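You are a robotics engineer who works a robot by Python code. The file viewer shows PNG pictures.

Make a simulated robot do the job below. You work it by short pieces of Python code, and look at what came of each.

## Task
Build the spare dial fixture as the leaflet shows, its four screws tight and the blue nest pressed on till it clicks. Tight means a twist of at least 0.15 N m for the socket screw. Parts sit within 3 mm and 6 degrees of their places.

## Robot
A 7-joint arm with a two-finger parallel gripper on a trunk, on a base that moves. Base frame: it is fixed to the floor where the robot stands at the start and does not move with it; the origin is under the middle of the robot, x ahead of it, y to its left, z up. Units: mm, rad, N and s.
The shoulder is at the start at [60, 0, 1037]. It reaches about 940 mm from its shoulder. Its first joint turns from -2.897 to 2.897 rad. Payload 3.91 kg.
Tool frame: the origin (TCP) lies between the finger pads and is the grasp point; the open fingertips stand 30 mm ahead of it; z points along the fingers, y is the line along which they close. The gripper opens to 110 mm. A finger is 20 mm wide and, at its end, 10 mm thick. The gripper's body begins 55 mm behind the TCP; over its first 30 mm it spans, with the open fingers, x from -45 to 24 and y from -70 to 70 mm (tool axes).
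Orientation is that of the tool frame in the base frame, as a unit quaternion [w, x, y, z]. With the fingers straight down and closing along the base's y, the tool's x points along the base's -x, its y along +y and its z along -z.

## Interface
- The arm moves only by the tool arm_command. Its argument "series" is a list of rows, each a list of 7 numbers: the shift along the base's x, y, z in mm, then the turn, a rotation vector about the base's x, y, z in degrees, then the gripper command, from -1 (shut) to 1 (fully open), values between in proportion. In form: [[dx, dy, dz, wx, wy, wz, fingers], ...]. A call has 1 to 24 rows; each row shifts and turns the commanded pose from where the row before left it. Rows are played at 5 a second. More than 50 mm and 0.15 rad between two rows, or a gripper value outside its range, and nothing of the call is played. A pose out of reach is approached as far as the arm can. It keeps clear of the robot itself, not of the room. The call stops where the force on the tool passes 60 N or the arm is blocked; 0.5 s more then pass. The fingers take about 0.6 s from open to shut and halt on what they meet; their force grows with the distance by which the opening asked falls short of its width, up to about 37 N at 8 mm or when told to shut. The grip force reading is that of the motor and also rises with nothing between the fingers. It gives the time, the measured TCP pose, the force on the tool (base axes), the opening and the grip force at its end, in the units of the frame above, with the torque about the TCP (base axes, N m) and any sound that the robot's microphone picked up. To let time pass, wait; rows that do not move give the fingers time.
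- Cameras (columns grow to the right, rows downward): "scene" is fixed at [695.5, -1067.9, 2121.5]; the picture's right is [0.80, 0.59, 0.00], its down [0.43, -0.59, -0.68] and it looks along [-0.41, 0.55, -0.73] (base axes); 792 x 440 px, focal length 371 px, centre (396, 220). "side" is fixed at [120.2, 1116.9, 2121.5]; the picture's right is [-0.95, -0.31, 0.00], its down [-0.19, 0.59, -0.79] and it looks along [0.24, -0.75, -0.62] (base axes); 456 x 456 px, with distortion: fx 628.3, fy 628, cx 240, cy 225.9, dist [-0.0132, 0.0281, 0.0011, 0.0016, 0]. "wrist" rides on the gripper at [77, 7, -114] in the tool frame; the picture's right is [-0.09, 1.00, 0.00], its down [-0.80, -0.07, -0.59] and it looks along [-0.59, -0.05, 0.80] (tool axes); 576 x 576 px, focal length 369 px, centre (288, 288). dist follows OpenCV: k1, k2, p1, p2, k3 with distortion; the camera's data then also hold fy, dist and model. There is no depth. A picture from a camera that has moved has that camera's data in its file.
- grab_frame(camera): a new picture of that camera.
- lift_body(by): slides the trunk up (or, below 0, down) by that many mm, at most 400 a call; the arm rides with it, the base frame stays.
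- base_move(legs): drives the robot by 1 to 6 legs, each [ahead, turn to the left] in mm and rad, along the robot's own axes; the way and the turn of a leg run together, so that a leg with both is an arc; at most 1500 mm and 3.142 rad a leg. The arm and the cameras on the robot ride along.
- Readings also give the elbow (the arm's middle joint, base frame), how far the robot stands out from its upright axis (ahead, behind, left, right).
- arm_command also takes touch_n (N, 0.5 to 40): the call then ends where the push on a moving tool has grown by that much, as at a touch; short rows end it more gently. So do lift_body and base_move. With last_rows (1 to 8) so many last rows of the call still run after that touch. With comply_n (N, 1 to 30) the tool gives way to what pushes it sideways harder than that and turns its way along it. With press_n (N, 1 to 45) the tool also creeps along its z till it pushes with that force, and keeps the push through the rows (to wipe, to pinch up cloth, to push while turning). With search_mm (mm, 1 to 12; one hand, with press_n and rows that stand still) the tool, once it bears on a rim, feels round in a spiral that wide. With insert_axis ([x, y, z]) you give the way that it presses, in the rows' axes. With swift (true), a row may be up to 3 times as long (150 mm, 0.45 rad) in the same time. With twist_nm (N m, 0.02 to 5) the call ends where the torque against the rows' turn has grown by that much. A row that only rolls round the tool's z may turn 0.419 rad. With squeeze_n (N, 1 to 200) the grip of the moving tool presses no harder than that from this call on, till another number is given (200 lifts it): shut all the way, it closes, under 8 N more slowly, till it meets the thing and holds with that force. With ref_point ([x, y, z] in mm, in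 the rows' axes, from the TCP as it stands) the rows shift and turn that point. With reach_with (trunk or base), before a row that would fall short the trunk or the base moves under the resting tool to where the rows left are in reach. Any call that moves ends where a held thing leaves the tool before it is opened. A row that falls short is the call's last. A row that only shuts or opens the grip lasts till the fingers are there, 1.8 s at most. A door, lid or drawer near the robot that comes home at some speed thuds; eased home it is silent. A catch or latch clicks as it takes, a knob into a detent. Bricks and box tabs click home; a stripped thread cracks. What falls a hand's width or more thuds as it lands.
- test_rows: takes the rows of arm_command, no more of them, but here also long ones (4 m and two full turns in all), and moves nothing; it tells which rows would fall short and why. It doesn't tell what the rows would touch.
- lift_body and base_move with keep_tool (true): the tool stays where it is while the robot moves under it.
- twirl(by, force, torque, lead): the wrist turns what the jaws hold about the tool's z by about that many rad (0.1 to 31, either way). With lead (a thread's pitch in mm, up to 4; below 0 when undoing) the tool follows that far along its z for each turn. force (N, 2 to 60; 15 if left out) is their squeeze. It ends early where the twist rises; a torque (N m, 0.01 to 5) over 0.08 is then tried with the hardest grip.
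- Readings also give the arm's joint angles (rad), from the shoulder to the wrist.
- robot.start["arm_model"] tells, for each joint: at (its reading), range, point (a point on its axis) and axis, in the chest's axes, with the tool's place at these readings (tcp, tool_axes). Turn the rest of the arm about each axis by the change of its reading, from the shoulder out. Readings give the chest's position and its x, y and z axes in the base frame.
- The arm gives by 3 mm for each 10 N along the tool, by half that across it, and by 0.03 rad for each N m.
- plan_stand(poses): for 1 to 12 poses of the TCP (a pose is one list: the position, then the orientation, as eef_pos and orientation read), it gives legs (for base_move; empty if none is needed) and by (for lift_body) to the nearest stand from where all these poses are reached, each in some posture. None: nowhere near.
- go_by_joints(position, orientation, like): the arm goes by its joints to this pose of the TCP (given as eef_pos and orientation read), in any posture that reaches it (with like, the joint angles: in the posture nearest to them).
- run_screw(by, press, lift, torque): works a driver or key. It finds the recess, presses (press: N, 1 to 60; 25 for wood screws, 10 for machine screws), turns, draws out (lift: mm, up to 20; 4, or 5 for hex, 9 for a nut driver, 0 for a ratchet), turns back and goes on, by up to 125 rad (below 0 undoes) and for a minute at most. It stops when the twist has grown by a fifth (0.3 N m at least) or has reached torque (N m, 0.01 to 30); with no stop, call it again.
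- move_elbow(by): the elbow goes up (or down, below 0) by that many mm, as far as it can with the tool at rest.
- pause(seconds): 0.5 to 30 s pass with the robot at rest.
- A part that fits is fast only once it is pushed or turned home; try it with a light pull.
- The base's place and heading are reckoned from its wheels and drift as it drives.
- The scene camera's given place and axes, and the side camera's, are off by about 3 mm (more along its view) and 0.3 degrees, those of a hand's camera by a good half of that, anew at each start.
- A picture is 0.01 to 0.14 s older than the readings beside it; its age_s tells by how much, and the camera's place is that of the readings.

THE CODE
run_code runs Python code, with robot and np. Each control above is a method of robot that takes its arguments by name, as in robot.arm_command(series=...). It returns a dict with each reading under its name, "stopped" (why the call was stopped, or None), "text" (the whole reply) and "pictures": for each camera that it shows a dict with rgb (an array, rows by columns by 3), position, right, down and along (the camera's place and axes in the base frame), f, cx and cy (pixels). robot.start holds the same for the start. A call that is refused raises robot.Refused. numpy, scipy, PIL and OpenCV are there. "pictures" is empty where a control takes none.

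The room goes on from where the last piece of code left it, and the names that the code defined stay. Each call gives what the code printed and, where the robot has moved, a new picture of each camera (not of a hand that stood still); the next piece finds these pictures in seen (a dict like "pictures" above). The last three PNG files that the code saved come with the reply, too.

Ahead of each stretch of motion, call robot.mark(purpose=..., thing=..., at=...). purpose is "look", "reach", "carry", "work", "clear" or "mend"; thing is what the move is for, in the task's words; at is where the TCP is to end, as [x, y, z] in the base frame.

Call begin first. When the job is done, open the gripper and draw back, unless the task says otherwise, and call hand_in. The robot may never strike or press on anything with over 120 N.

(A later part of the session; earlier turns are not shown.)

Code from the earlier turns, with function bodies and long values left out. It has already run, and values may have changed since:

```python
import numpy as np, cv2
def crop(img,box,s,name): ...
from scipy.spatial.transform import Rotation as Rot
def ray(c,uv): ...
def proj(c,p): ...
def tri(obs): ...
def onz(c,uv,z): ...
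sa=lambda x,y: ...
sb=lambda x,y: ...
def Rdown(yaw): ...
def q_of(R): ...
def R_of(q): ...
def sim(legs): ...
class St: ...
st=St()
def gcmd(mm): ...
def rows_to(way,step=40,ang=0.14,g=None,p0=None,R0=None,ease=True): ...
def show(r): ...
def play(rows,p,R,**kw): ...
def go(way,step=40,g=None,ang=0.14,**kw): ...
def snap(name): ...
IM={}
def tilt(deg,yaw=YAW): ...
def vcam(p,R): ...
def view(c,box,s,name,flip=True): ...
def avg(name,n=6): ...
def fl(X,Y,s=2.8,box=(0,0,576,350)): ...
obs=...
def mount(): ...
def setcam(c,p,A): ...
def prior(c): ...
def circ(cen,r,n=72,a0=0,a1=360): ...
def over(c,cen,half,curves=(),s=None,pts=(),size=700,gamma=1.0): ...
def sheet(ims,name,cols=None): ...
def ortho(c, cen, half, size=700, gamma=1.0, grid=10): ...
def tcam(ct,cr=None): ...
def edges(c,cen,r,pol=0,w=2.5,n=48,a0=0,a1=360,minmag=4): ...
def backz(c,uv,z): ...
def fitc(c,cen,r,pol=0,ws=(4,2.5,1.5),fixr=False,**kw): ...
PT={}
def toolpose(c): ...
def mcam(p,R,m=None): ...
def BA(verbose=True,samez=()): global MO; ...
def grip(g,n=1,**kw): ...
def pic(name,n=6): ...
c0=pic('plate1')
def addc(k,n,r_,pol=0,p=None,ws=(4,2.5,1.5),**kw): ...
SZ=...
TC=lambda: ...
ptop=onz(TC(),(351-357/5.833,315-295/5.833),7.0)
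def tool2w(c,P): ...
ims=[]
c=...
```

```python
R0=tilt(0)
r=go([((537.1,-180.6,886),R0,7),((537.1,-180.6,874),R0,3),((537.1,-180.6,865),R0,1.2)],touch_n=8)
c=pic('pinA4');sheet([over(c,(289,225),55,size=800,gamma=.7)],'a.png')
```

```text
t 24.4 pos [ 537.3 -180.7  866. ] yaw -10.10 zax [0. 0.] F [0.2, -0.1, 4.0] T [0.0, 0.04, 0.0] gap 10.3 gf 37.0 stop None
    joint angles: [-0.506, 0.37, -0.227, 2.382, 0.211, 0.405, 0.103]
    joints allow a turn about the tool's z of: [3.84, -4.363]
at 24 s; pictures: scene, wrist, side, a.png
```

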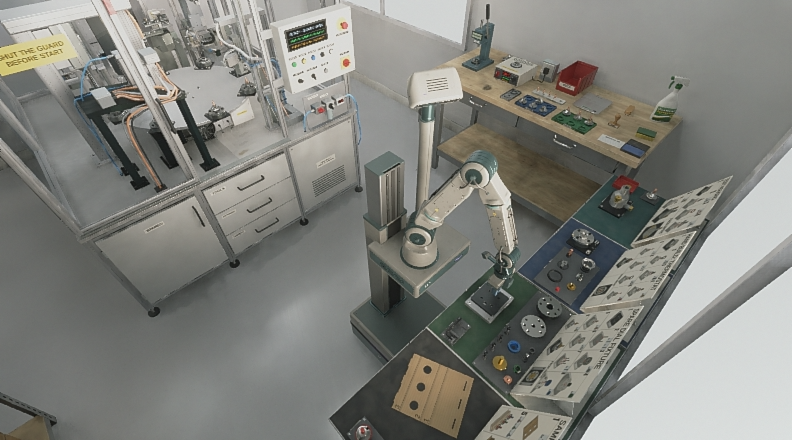

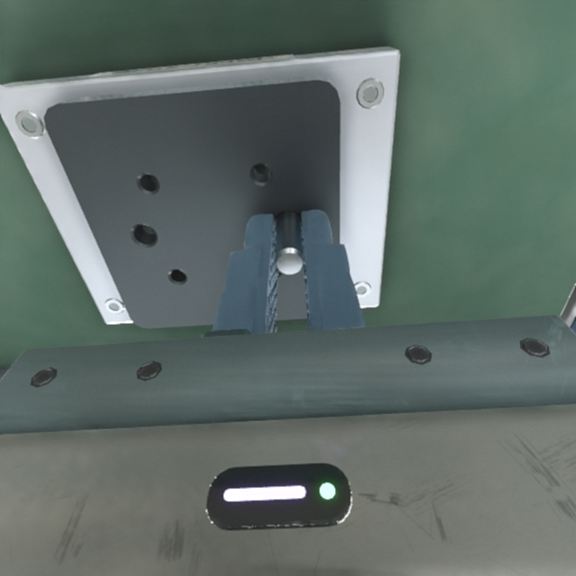

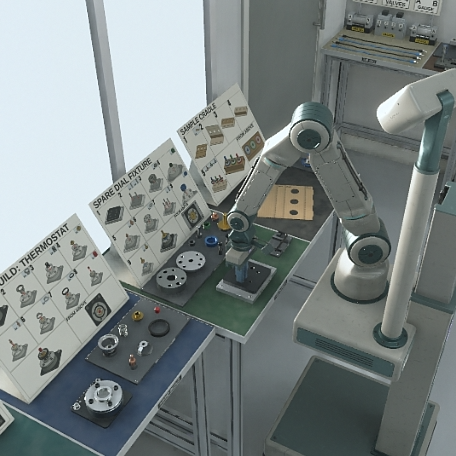

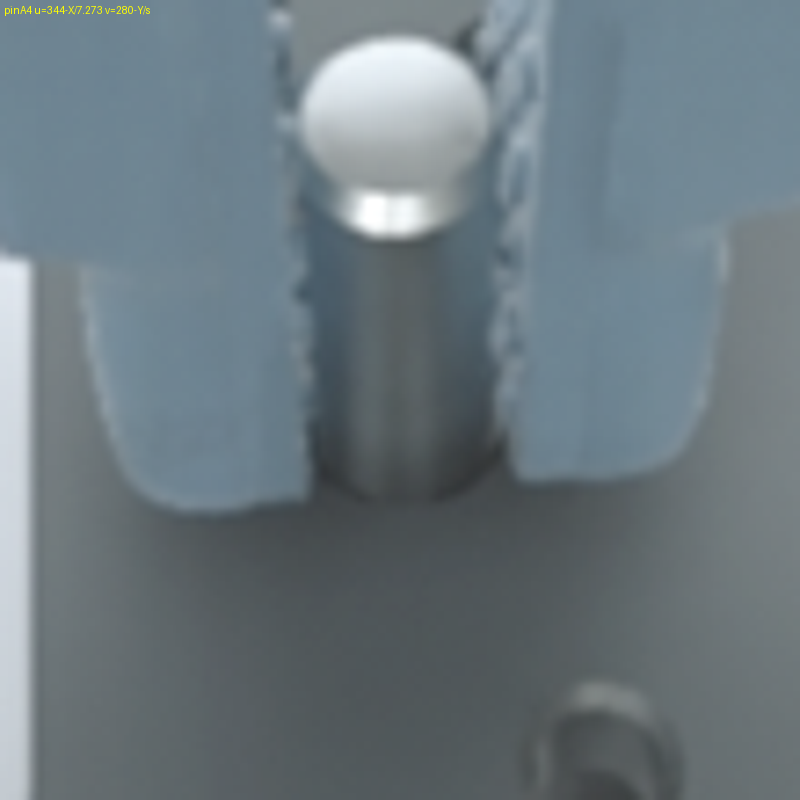

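```python
robot.mark(purpose="work",thing="thick dowel pin",at=[537,-181,865])
r=go([((537.1,-180.6,863),R0,1)])
if r['force'][2]>7:
    robot.mark(purpose="clear",thing="thick dowel pin",at=[537,-181,905])
    grip(gcmd(26))
    go([((537.1,-180.6,905),R0,20)])
    c=pic('pinA5')
    robot.mark(purpose="reach",thing="thin dowel pin",at=[742,-359,858])
    go([((720,-340,915),R0,42),((742.3,-358.4,892),R0,18)])
    c1=pic('pinB1')
    sheet([over(c,(289,215),55,size=800,gamma=.7),over(c1,(289,225),55,size=800,gamma=.7)],'a.png')
```

```text
t 24.9 pos [ 537.3 -180.7  866. ] yaw -10.10 zax [0. 0.] F [-1.2, -0.3, 10.8] T [0.0, 0.05, 0.0] gap 10.3 gf 36.5 stop None
    joint angles: [-0.506, 0.372, -0.225, 2.381, 0.213, 0.403, 0.101]
    joints allow a turn about the tool's z of: [3.84, -4.363]
t 25.9 pos [ 537.3 -180.6  865.9] yaw -10.10 zax [0. 0.] F [0.2, 0.7, -0.4] T [0.01, -0.01, 0.03] gap 26.1 gf 0.0 stop None
    mean force: [-0.01, -0.23, -0.12]
    joint angles: [-0.508, 0.37, -0.227, 2.382, 0.211, 0.405, 0.103]
    joints allow a turn about the tool's z of: [3.84, -4.363]
t 27.0 pos [ 536.6 -181.8  905.5] yaw -10.10 zax [0. 0.] F [-0.1, -0.1, -0.1] T [0.03, -0.02, 0.01] gap 26.1 gf 0.0 stop None
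    joint angles: [-0.548, 0.269, -0.272, 2.365, 0.147, 0.518, 0.161]
    joints allow a turn about the tool's z of: [3.84, -4.363]
t 29.3 pos [ 742.  -358.6  891.3] yaw -10.10 zax [-0.11  0.01] F [0.2, 1.0, 0.3] T [0.0, 0.01, -0.04] gap 26.1 gf 0.2 stop None
    joint angles: [-0.101, 0.716, -0.246, 1.606, 0.218, 0.846, -0.23]
    joints allow a turn about the tool's z of: [3.84, -3.665]
at 29 s; pictures: scene, wrist, side, a.png
```

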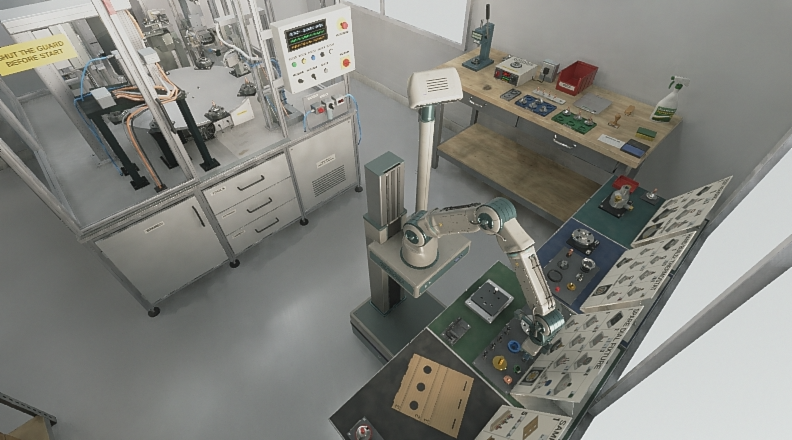

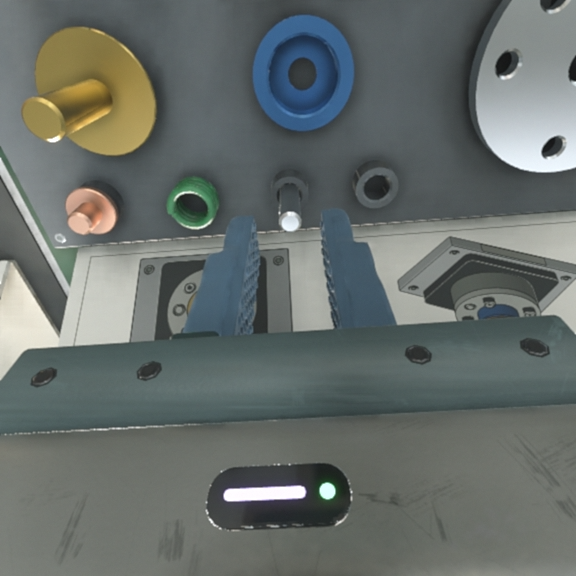

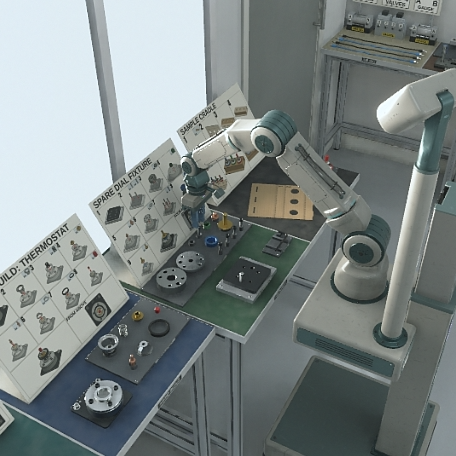

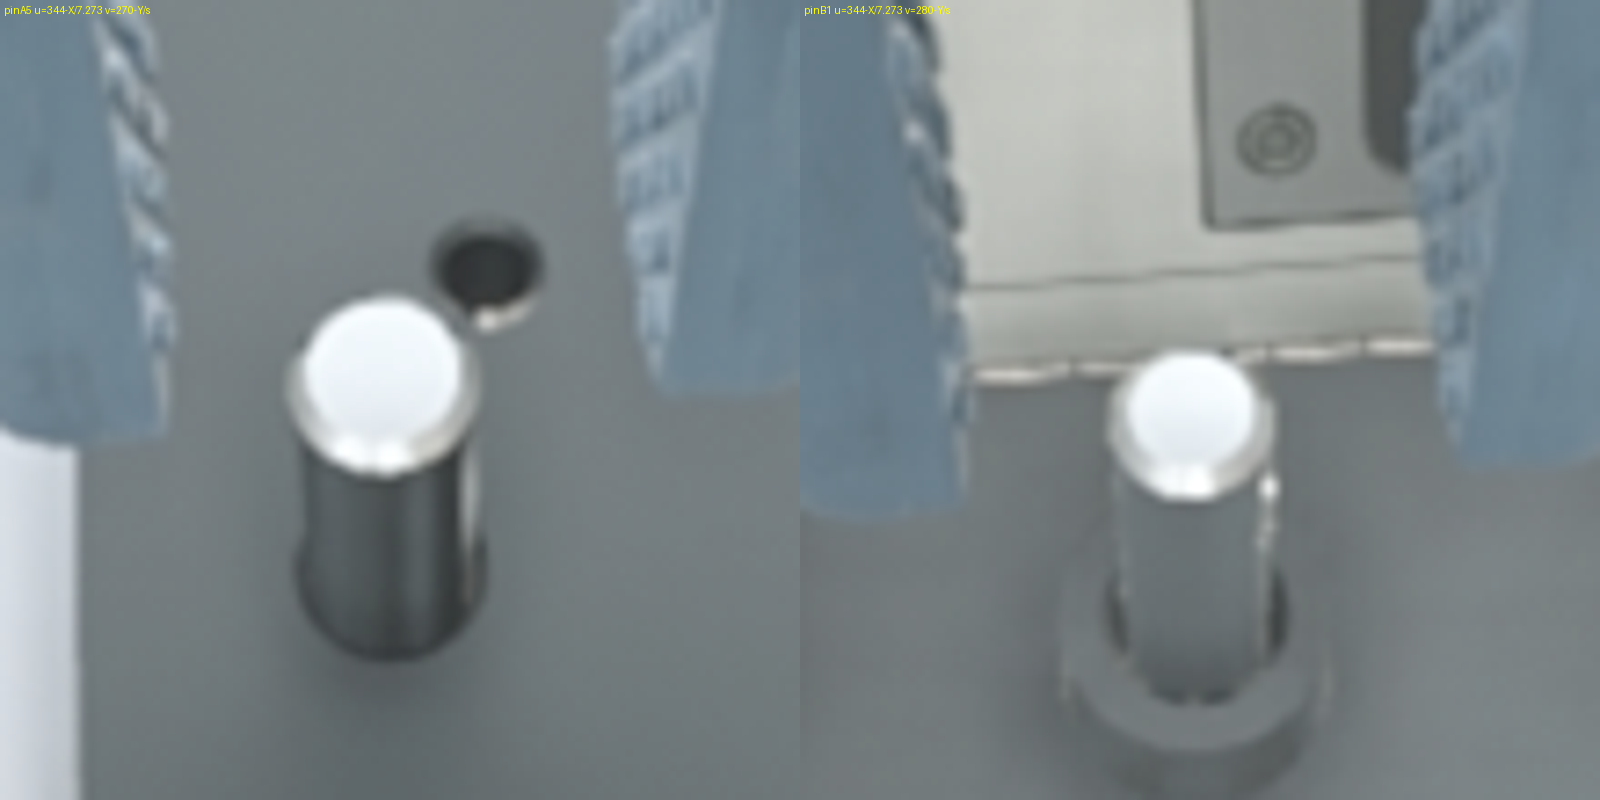

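```python
go([((743.2,-357.7,859),R0,12)])
grip(-1);c0=pic('pinB2')
robot.mark(purpose="carry",thing="thin dowel pin",at=[525,-245,866])
go([((743.2,-357.7,885),R0,14),((722,-345,925),R0,28),((545,-255,915),R0,42),((525.6,-245.2,890),R0,17)])
c=pic('pinB3')
RAD={'hA':6.9,'hB':5.9,'tFR':4.3,'tNR':4.2,'tNL':4.2,'tFL':4.3,'bFR':5,'bFL':5,'bNR':5,'bNL':5}
PT['tFL']=PT['tFR']+PT['tNL']-PT['tNR'];PT['bNL']=PT['bFL']+PT['bNR']-PT['bFR']
for n,ks in {'plate1':['tFL','bFR','bFL','bNR'],'plate2':['bNL','bFR','bNR'],'pinA4':['hB','tFR','tNR','tNL','bFR','bNR','bNL'],'pinA5':['hB','tFR','tNR','tNL','tFL','bFR','bNR','bNL'],'pinB3':['hA','tNR','tNL','tFL','bFL','bNR','bNL']}.items():
    for k in ks: addc(k,n,RAD[k],0,ws=(2.2,1.5,1.2))
for n in ['pinB1','pinB2']:
    addc('blue',n,21.7);addc('goldD',n,25,-1);addc('copD',n,13,-1);addc('cov1',n,4.5,1);addc('cov2',n,4.5,1)
obs['pinB']['pinB1']=(290.1,223.6)
BA(samez=SZ)
sheet([over(c0,(289,225),55,size=800,gamma=.7),over(c,(289,225),55,[circ(PT['hB'],5.9,36)],size=800,gamma=.7)],'a.png')
```

```text
t 30.4 pos [ 742.  -358.8  857.4] yaw -10.10 zax [0. 0.] F [-0.4, -1.3, 0.4] T [-0.01, -0.01, 0.02] gap 26.1 gf 0.0 stop None
    joint angles: [-0.091, 0.768, -0.23, 1.614, 0.23, 0.784, -0.237]
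    joints allow a turn about the tool's z of: [3.84, -3.665]
t 30.9 pos [ 742.1 -358.7  857.4] yaw -10.10 zax [0. 0.] F [0.2, 0.2, 0.5] T [-0.01, -0.01, -0.01] gap 8.2 gf 37.5 stop None
    mean force: [0.16, 0.25, -0.12]
    joint angles: [-0.091, 0.768, -0.23, 1.614, 0.23, 0.784, -0.237]
    joints allow a turn about the tool's z of: [3.84, -3.665]
t 33.5 pos [ 524.6 -246.7  890.2] yaw -10.21 zax [0. 0.] F [0.4, 0.4, -0.7] T [0.04, -0.03, 0.0] gap 8.2 gf 36.5 stop None
    joint angles: [-0.349, 0.281, -0.264, 2.417, 0.168, 0.457, -0.052]
    joints allow a turn about the tool's z of: [4.014, -4.189]
   tFL plate1 [ 557.79 -194.85  827.67] r 4.22 res 0.11 n 38
   bFR plate1 [ 564.79 -290.19  815.99] r 4.52 res 0.05 n 32
   bFL plate1 [ 589.74 -154.24  816.  ] r 4.59 res 0.06 n 35
   bNR plate1 [ 470.38 -272.9   815.99] r 5.60 res 0.05 n 47
   bNL plate2 [ 495.18 -137.22  816.  ] r 5.48 res 0.04 n 43
   bFR plate2 [ 565.42 -290.55  815.99] r 4.97 res 0.13 n 46
   bNR plate2 [ 470.4  -272.83  815.99] r 5.49 res 0.06 n 43
   hB pinA4 [ 525.12 -246.15  827.66] r 5.99 res 0.10 n 42
   tFR pinA4 [ 549.37 -240.6   827.67] r 3.55 res 0.06 n 43
   tNR pinA4 [ 503.15 -231.93  827.67] r 3.73 res 0.12 n 44
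   tNL pinA4 [ 511.29 -186.45  827.67] r 3.99 res 0.10 n 38
   bFR pinA4 [ 565.97 -290.32  815.99] r 4.70 res 0.07 n 33
   bNR pinA4 [ 471.02 -273.32  815.99] r 5.01 res 0.08 n 39
   bNL pinA4 [ 496.12 -137.13  816.  ] r 5.47 res 0.03 n 41
   hB pinA5 [ 524.42 -245.73  827.66] r 5.26 res 0.11 n 41
   tFR pinA5 [ 549.27 -240.97  827.67] r 3.79 res 0.09 n 37
   tNR pinA5 [ 503.45 -232.57  827.67] r 4.07 res 0.10 n 41
   tNL pinA5 [ 511.03 -185.94  827.67] r 4.07 res 0.11 n 33
   tFL pinA5 [ 558.82 -194.94  827.67] r 4.24 res 0.10 n 42
   bFR pinA5 [ 564.98 -290.51  815.99] r 3.88 res 0.09 n 43
   bNR pinA5 [ 470.86 -273.35  815.99] r 5.56 res 0.07 n 42
   bNL pinA5 [ 495.76 -137.21  816.  ] r 5.52 res 0.04 n 45
   hA pinB3 [ 537.12 -181.14  827.67] r 7.17 res 0.09 n 34
   tNR pinB3 [ 503.17 -232.18  827.67] r 4.02 res 0.13 n 35
   tNL pinB3 [ 511.52 -186.47  827.67] r 3.69 res 0.06 n 45
   tFL pinB3 [ 557.99 -195.13  827.67] r 3.66 res 0.12 n 47
   bFL pinB3 [ 590.22 -154.26  816.  ] r 3.98 res 0.18 n 40
   bNR pinB3 [ 471.09 -273.26  815.99] r 5.55 res 0.06 n 40
   bNL pinB3 [ 496.07 -137.    816.  ] r 5.57 res 0.05 n 39
   blue pinB1 [ 690.56 -339.64  820.74] r 21.72 res 0.04 n 48
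   goldD pinB1 [ 674.22 -428.6   822.32] r 25.03 res 0.10 n 39
   copD pinB1 [ 722.18 -463.12  820.24] r 12.80 res 0.18 n 41
   cov1 pinB1 [ 748.92 -232.37  822.47] r 4.45 res 0.07 n 42
   cov2 pinB1 [ 707.53 -255.93  822.45] r 4.56 res 0.07 n 46
   blue pinB2 [ 690.99 -339.59  820.74] r 21.57 res 0.03 n 48
   goldD pinB2 [ 674.52 -428.07  822.32] r 24.94 res 0.08 n 31
   copD pinB2 [ 722.33 -462.16  820.24] r 12.80 res 0.14 n 37
none cov1 pinB2
   cov2 pinB2 [ 707.88 -256.47  822.45] r 4.54 res 0.06 n 44
leafL [ 723.08 -214.91 1047.83] [ 0.03 -0.06  0.2  -0.01 -0.   -0.  ]
pinA1 [ 749.62 -315.19  890.99] [-0.02 -0.49 -0.23 -0.   -0.   -0.03]
pinA2 [ 749.04 -315.17  857.64] [ 0.2  -0.54  0.47  0.    0.01  0.01]
pinA4 [ 536.61 -181.07  865.83] [-0.29 -0.03 -0.    0.    0.   -0.02]
pinA5 [ 536.19 -182.25  904.34] [-0.06  0.01 -0.07  0.   -0.    0.  ]
pinB1 [ 741.36 -359.52  890.57] [ 0.29  0.19 -0.39  0.01 -0.01  0.01]
pinB2 [ 742.05 -359.17  857.9 ] [-0.18  0.17  0.5   0.    0.    0.04]
pinB3 [ 523.87 -246.8   890.31] [-0.34  0.04 -0.03  0.   -0.01 -0.  ]
plate1 [ 558.34 -224.9   948.95] [ 0.08 -0.11  0.02  0.03 -0.02  0.01]
plate2 [ 537.4  -181.59  898.56] [ 0.04  0.16 -0.27  0.    0.02  0.  ]
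tray1 [ 726.79 -260.48  998.79] [ 0.52 -0.28 -0.34 -0.02 -0.02  0.02]
tray2 [ 739.19 -326.05  938.44] [-0.22  0.52  0.14  0.02  0.   -0.02]
way1 [ 558.27 -430.73 1068.83] [-0.04  0.42  0.01  0.01  0.02  0.  ]
mount [-1.85 -1.48  2.61 -0.23  0.02 -0.05] +- [0.39 0.24 0.63 0.07 0.08 0.06] finger [ 9.54  0.94 29.89] cost 66.27154877782992 198
pinA [ 749.89 -314.63  850.59] [0.46 0.25 0.82] [0.0, 0.3, 0.2, 0.7, 0.2]
pinB [ 741.64 -359.04  850.55] [0.44 0.29 0.81] [0.2, 0.1, 0.5, 0.2, 1.0, 0.2, 0.1]
covC [ 716.7  -223.47  822.26] [0.41 0.29 0.78] [0.6, 0.3, 0.1, 0.1, 0.2]
cov1 [ 749.13 -232.29  822.26] [0.44 0.29 0.78] [0.4, 0.2, 0.2, 0.2, 0.1, 0.1]
cov2 [ 707.76 -255.88  822.24] [0.4  0.25 0.78] [0.2, 0.3, 0.1, 0.1, 0.2, 0.2, 0.4]
covA [ 745.51 -207.    822.26] [0.45 0.32 0.78] [0.4, 0.2, 0.1, 0.1]
covB [ 687.89 -239.88  822.26] [0.41 0.29 0.78] [0.2, 0.3, 0.2]
gold [ 674.58 -428.39  865.71] [0.41 0.44 0.88] [0.8, 0.2, 0.6]
cop [ 722.76 -463.21  832.76] [0.51 0.57 1.04] [0.7, 0.6, 0.1]
bolt [ 736.77 -498.72  807.08] [0.54 0.58 0.95] [0.3, 0.4, 0.2]
s1 [ 646.31 -301.15  850.81] [0.41 0.31 0.76] [0.3, 1.1]
s2 [ 638.13 -346.46  850.83] [0.4  0.29 0.75] [0.1, 0.5, 0.5]
s3 [ 629.79 -391.84  850.86] [0.4  0.33 0.75] [0.3, 0.1, 0.4]
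blue [ 690.87 -339.44  820.81] [0.38 0.23 0.77] [0.1, 0.4, 0.0, 0.1, 0.1, 0.1, 0.0]
cov [ 717.07 -223.28  823.27] [0.42 0.29 0.85] [0.2, 0.2, 0.0, 0.1]
cov3 [ 725.71 -190.99  822.26] [0.44 0.34 0.78] [0.2, 0.3, 0.1, 0.1]
cov4 [ 684.26 -214.57  822.26] [0.45 0.34 0.78] [0.3, 0.1]
goldD [ 674.45 -428.09  822.49] [0.4  0.43 0.93] [0.1, 0.2, 0.1, 0.1, 0.3]
copD [ 722.37 -462.55  820.19] [0.48 0.56 0.99] [0.1, 0.2, 0.0, 0.2, 0.3]
hA [ 536.31 -181.16  827.25] [0.44 0.27 0.89] [0.3, 0.4, 1.3]
hB [ 524.65 -246.06  827.24] [0.41 0.31 0.89] [0.1, 0.3, 0.9, 0.4]
tFR [ 549.48 -241.15  827.22] [0.45 0.3  0.89] [0.2, 0.6, 0.5, 0.1]
tNR [ 503.01 -232.33  827.23] [0.38 0.28 0.89] [0.2, 0.4, 0.4, 1.2, 0.4]
tNL [ 511.37 -186.19  827.21] [0.4  0.26 0.89] [0.3, 0.8, 1.0, 0.7, 0.3]
bFR [ 565.19 -290.27  816.33] [0.41 0.29 0.8 ] [0.4, 0.3, 0.2, 0.5, 0.7]
bFL [ 589.89 -154.37  816.34] [0.49 0.3  0.82] [0.1, 0.4, 0.3]
bNR [ 470.68 -272.98  816.34] [0.37 0.33 0.82] [0.2, 0.7, 0.2, 0.3, 0.3]
bolt2 [ 602.32 -473.52  807.09] [0.53 0.54 0.95] [0.3, 0.4]
s4 [ 621.88 -436.94  850.84] [0.48 0.41 0.76] [0.2, 0.1]
houA [ 708.19 -101.23  837.91] [0.57 0.49 1.08] [0.1, 0.1]
hou4 [ 704.45 -126.16  837.05] [0.55 0.44 1.07] [0.3, 0.2]
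tFL [ 558.25 -194.94  827.22] [0.48 0.26 0.89] [0.1, 1.2, 0.5]
bNL [ 495.67 -137.22  816.35] [0.39 0.31 0.82] [0.7, 0.4, 0.1, 0.2]
at 33 s; pictures: scene, wrist, side, a.png
```

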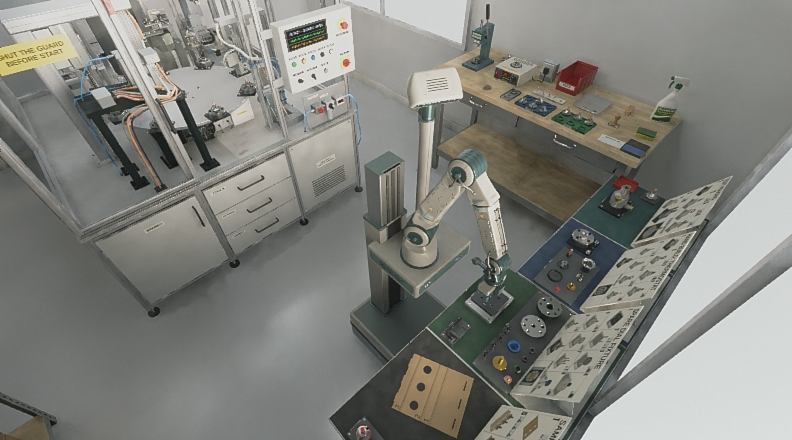

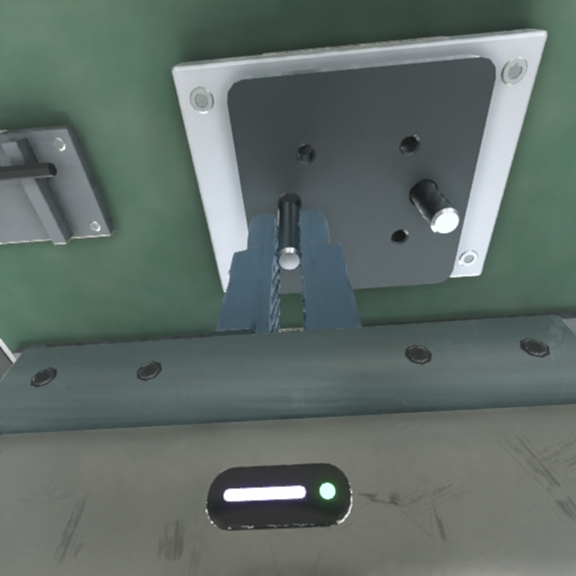

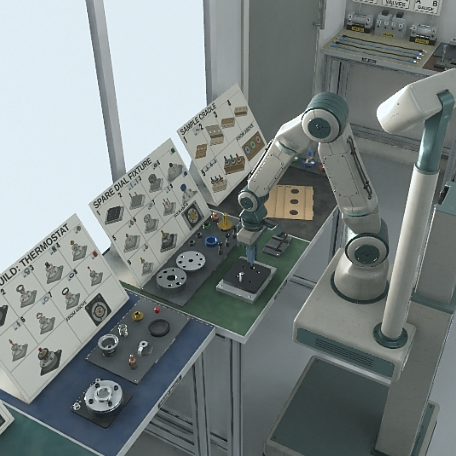

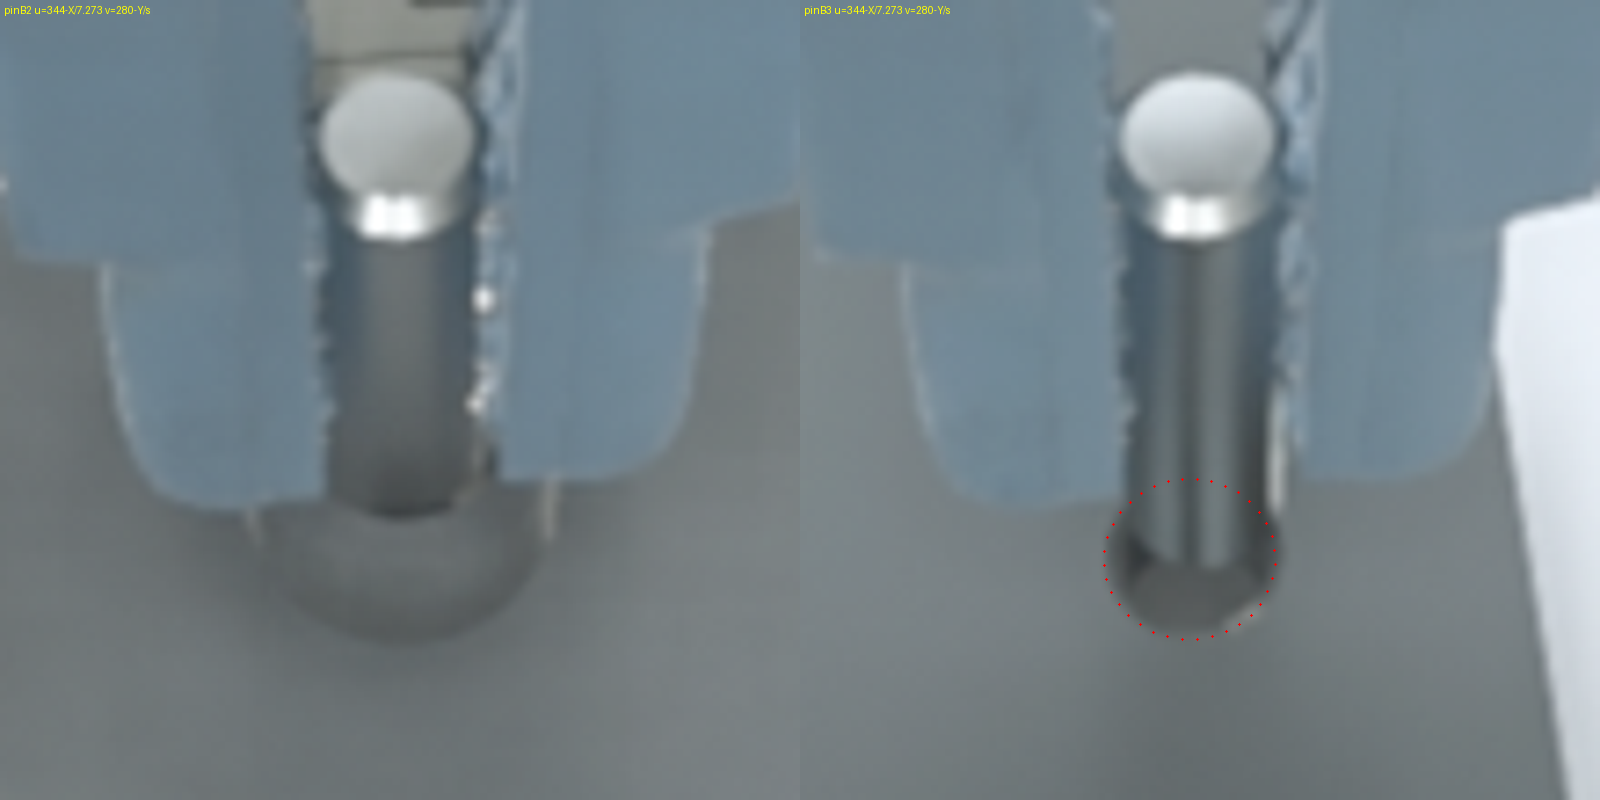

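```python
del obs['hA']['pinB3']
x,y=st.p[0]+1.2,st.p[1]+.55
r=go([((x,y,884),R0,6),((x,y,872),R0,3),((x,y,861),R0,1.2)],touch_n=9)
c=pic('pinB4');sheet([over(c,(289,225),55,size=800,gamma=.7)],'a.png')
```

```text
t 36.9 pos [ 525.9 -246.   865. ] yaw -10.10 zax [0. 0.] F [-0.8, -0.1, 0.6] T [-0.03, 0.03, -0.02] gap 8.2 gf 37.1 stop stopped in row 15: the force on the tool changed by as much as was asked; the commanded pose now lies on the row's line, as far along as the tool got
    joint angles: [-0.314, 0.349, -0.227, 2.423, 0.211, 0.386, -0.091]
    joints allow a turn about the tool's z of: [4.014, -4.189]
    stopped in row 15: the force on the tool changed by as much as was asked; the commanded pose now lies on the row's line, as far along as the tool got
at 37 s; pictures: scene, wrist, side, a.png
```

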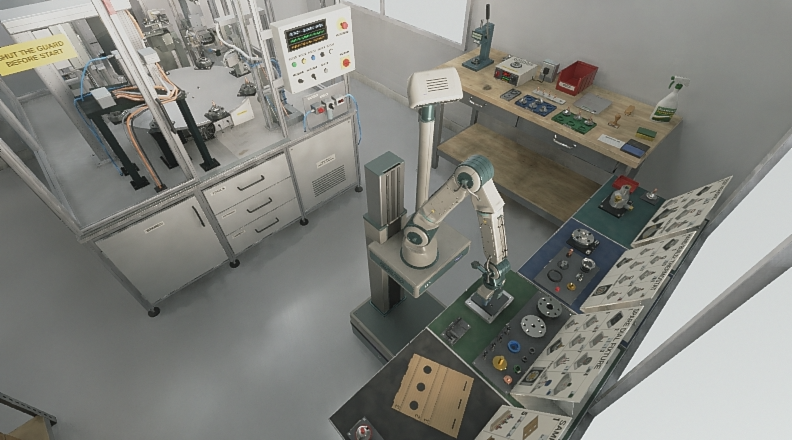

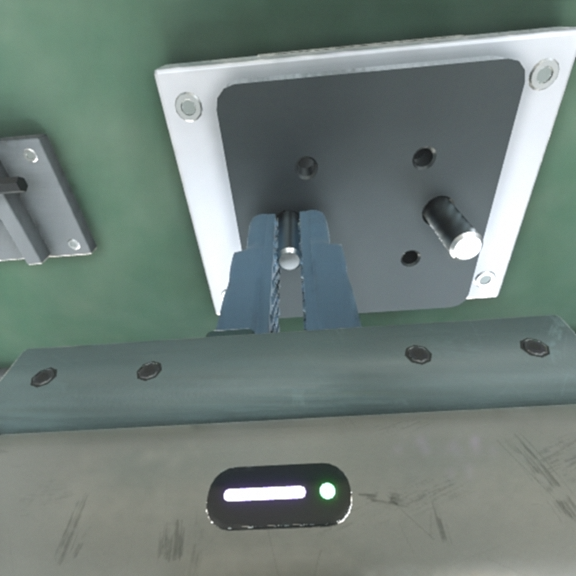

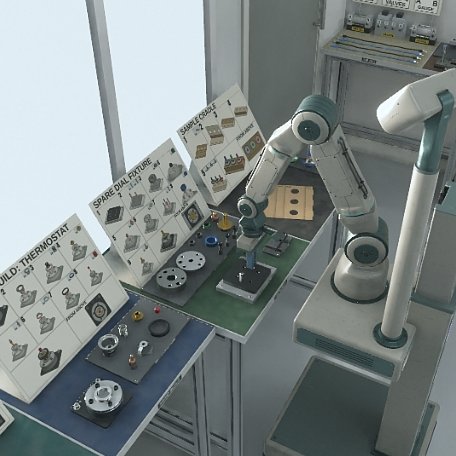

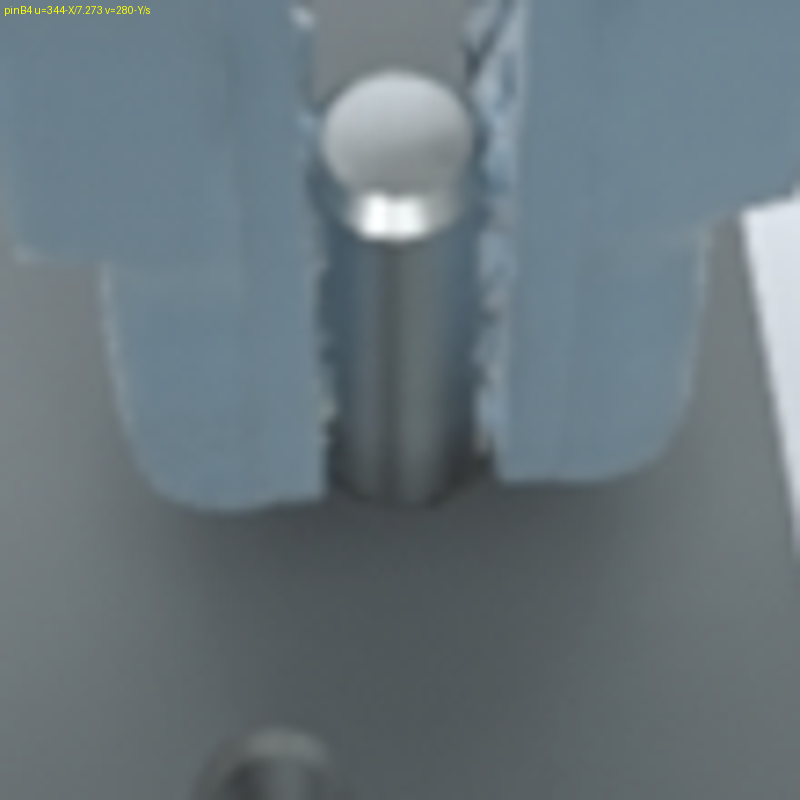

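```python
def play(rows,p,R,**kw):
    p0,Rs=st.p.copy(),st.R
    for i in range(0,len(rows),24):
        r=robot.arm_command(series=rows[i:i+24],**kw)
        if r['stopped']: break
    st.r=r; st.g=rows[-1][6]; m=np.array(r['eef_pos'],float)
    if 'press_n' in kw or 'comply_n' in kw: st.p=m;st.R=R_of(r['orientation'])
    elif r['stopped']:
        best=None;q,Q=p0,Rs
        for row in rows:
            for k in range(10):
                q=q+np.array(row[:3])/10;Q=Rot.from_rotvec(np.array(row[3:6])/10,degrees=True)*Q
                d=np.linalg.norm(q-m)+100*(Q*R_of(r['orientation']).inv()).magnitude()
                if best is None or d<best[0]: best=(d,q,Q)
        st.p,st.R=best[1],best[2]
    else: st.p,st.R=p,R
    show(r); return r
st.p=np.array([x,y,865.3]);st.R=R0
f=fitc(IM['tray1'],(736.5,-118,837.5),45.8,-1);print(f[:4])
for k,uv in {'houB':fl(303,552),'houC':fl(226,690),'houA':fl(136,846)}.items(): print(k,backz(IM['tray1'],uv,837.5))
robot.mark(purpose="clear",thing="thin dowel pin",at=[526,-245,905])
grip(gcmd(26))
hc=f[0]
robot.mark(purpose="reach",thing="housing (thick disc)",at=[hc[0],hc[1],847])
r1,p,R=rows_to([((x,y,905),R0,20)])
r2,p,R=rows_to([((hc[0]-10,hc[1]-5,930),tilt(0,35),40)],g=1,p0=p,R0=R)
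play(r1+r2,p,R);c0=pic('hou1')
go([((hc[0]+1,hc[1]+.5,885),tilt(0,35),24)]);c=pic('hou2')
view(c0,(0,0,576,350),2.8,'a.png');view(c,(0,0,576,350),2.8,'b.png')
```

```text
(array([ 736.84, -118.23,  837.5 ]), np.float64(45.44207213843539), 0.0590958810958071, 47)
houB [[ 765.13 -135.61  837.5 ]]
houC [[ 736.2  -118.36  837.5 ]]
houA [[ 708.29 -100.98  837.5 ]]
t 37.4 pos [ 525.9 -245.9  864.9] yaw -10.10 zax [0. 0.] F [-0.4, 0.3, -0.1] T [0.01, 0.0, 0.0] gap 26.6 gf 0.2 stop None
    mean force: [0.0, -0.24, 0.0]
    joint angles: [-0.316, 0.349, -0.227, 2.423, 0.211, 0.384, -0.091]
    joints allow a turn about the tool's z of: [4.014, -4.189]
t 39.5 pos [ 724.9 -124.4  931. ] yaw 34.91 zax [-0.03  0.11] F [0.0, -0.3, -0.3] T [0.01, 0.0, 0.02] gap 109.6 gf 0.0 stop None
    joint angles: [-0.386, 0.593, -0.033, 1.672, 0.026, 0.876, -0.44]
    joints allow a turn about the tool's z of: [4.189, -3.316]
t 40.4 pos [ 738.2 -120.   886.6] yaw 34.91 zax [-0.14  0.07] F [-0.1, 0.4, 0.6] T [0.0, -0.02, 0.03] gap 109.6 gf 0.0 stop None
    joint angles: [-0.387, 0.691, -0.028, 1.646, 0.026, 0.808, -0.435]
    joints allow a turn about the tool's z of: [4.189, -3.316]
at 40 s; pictures: scene, wrist, side, a.png, b.png
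```

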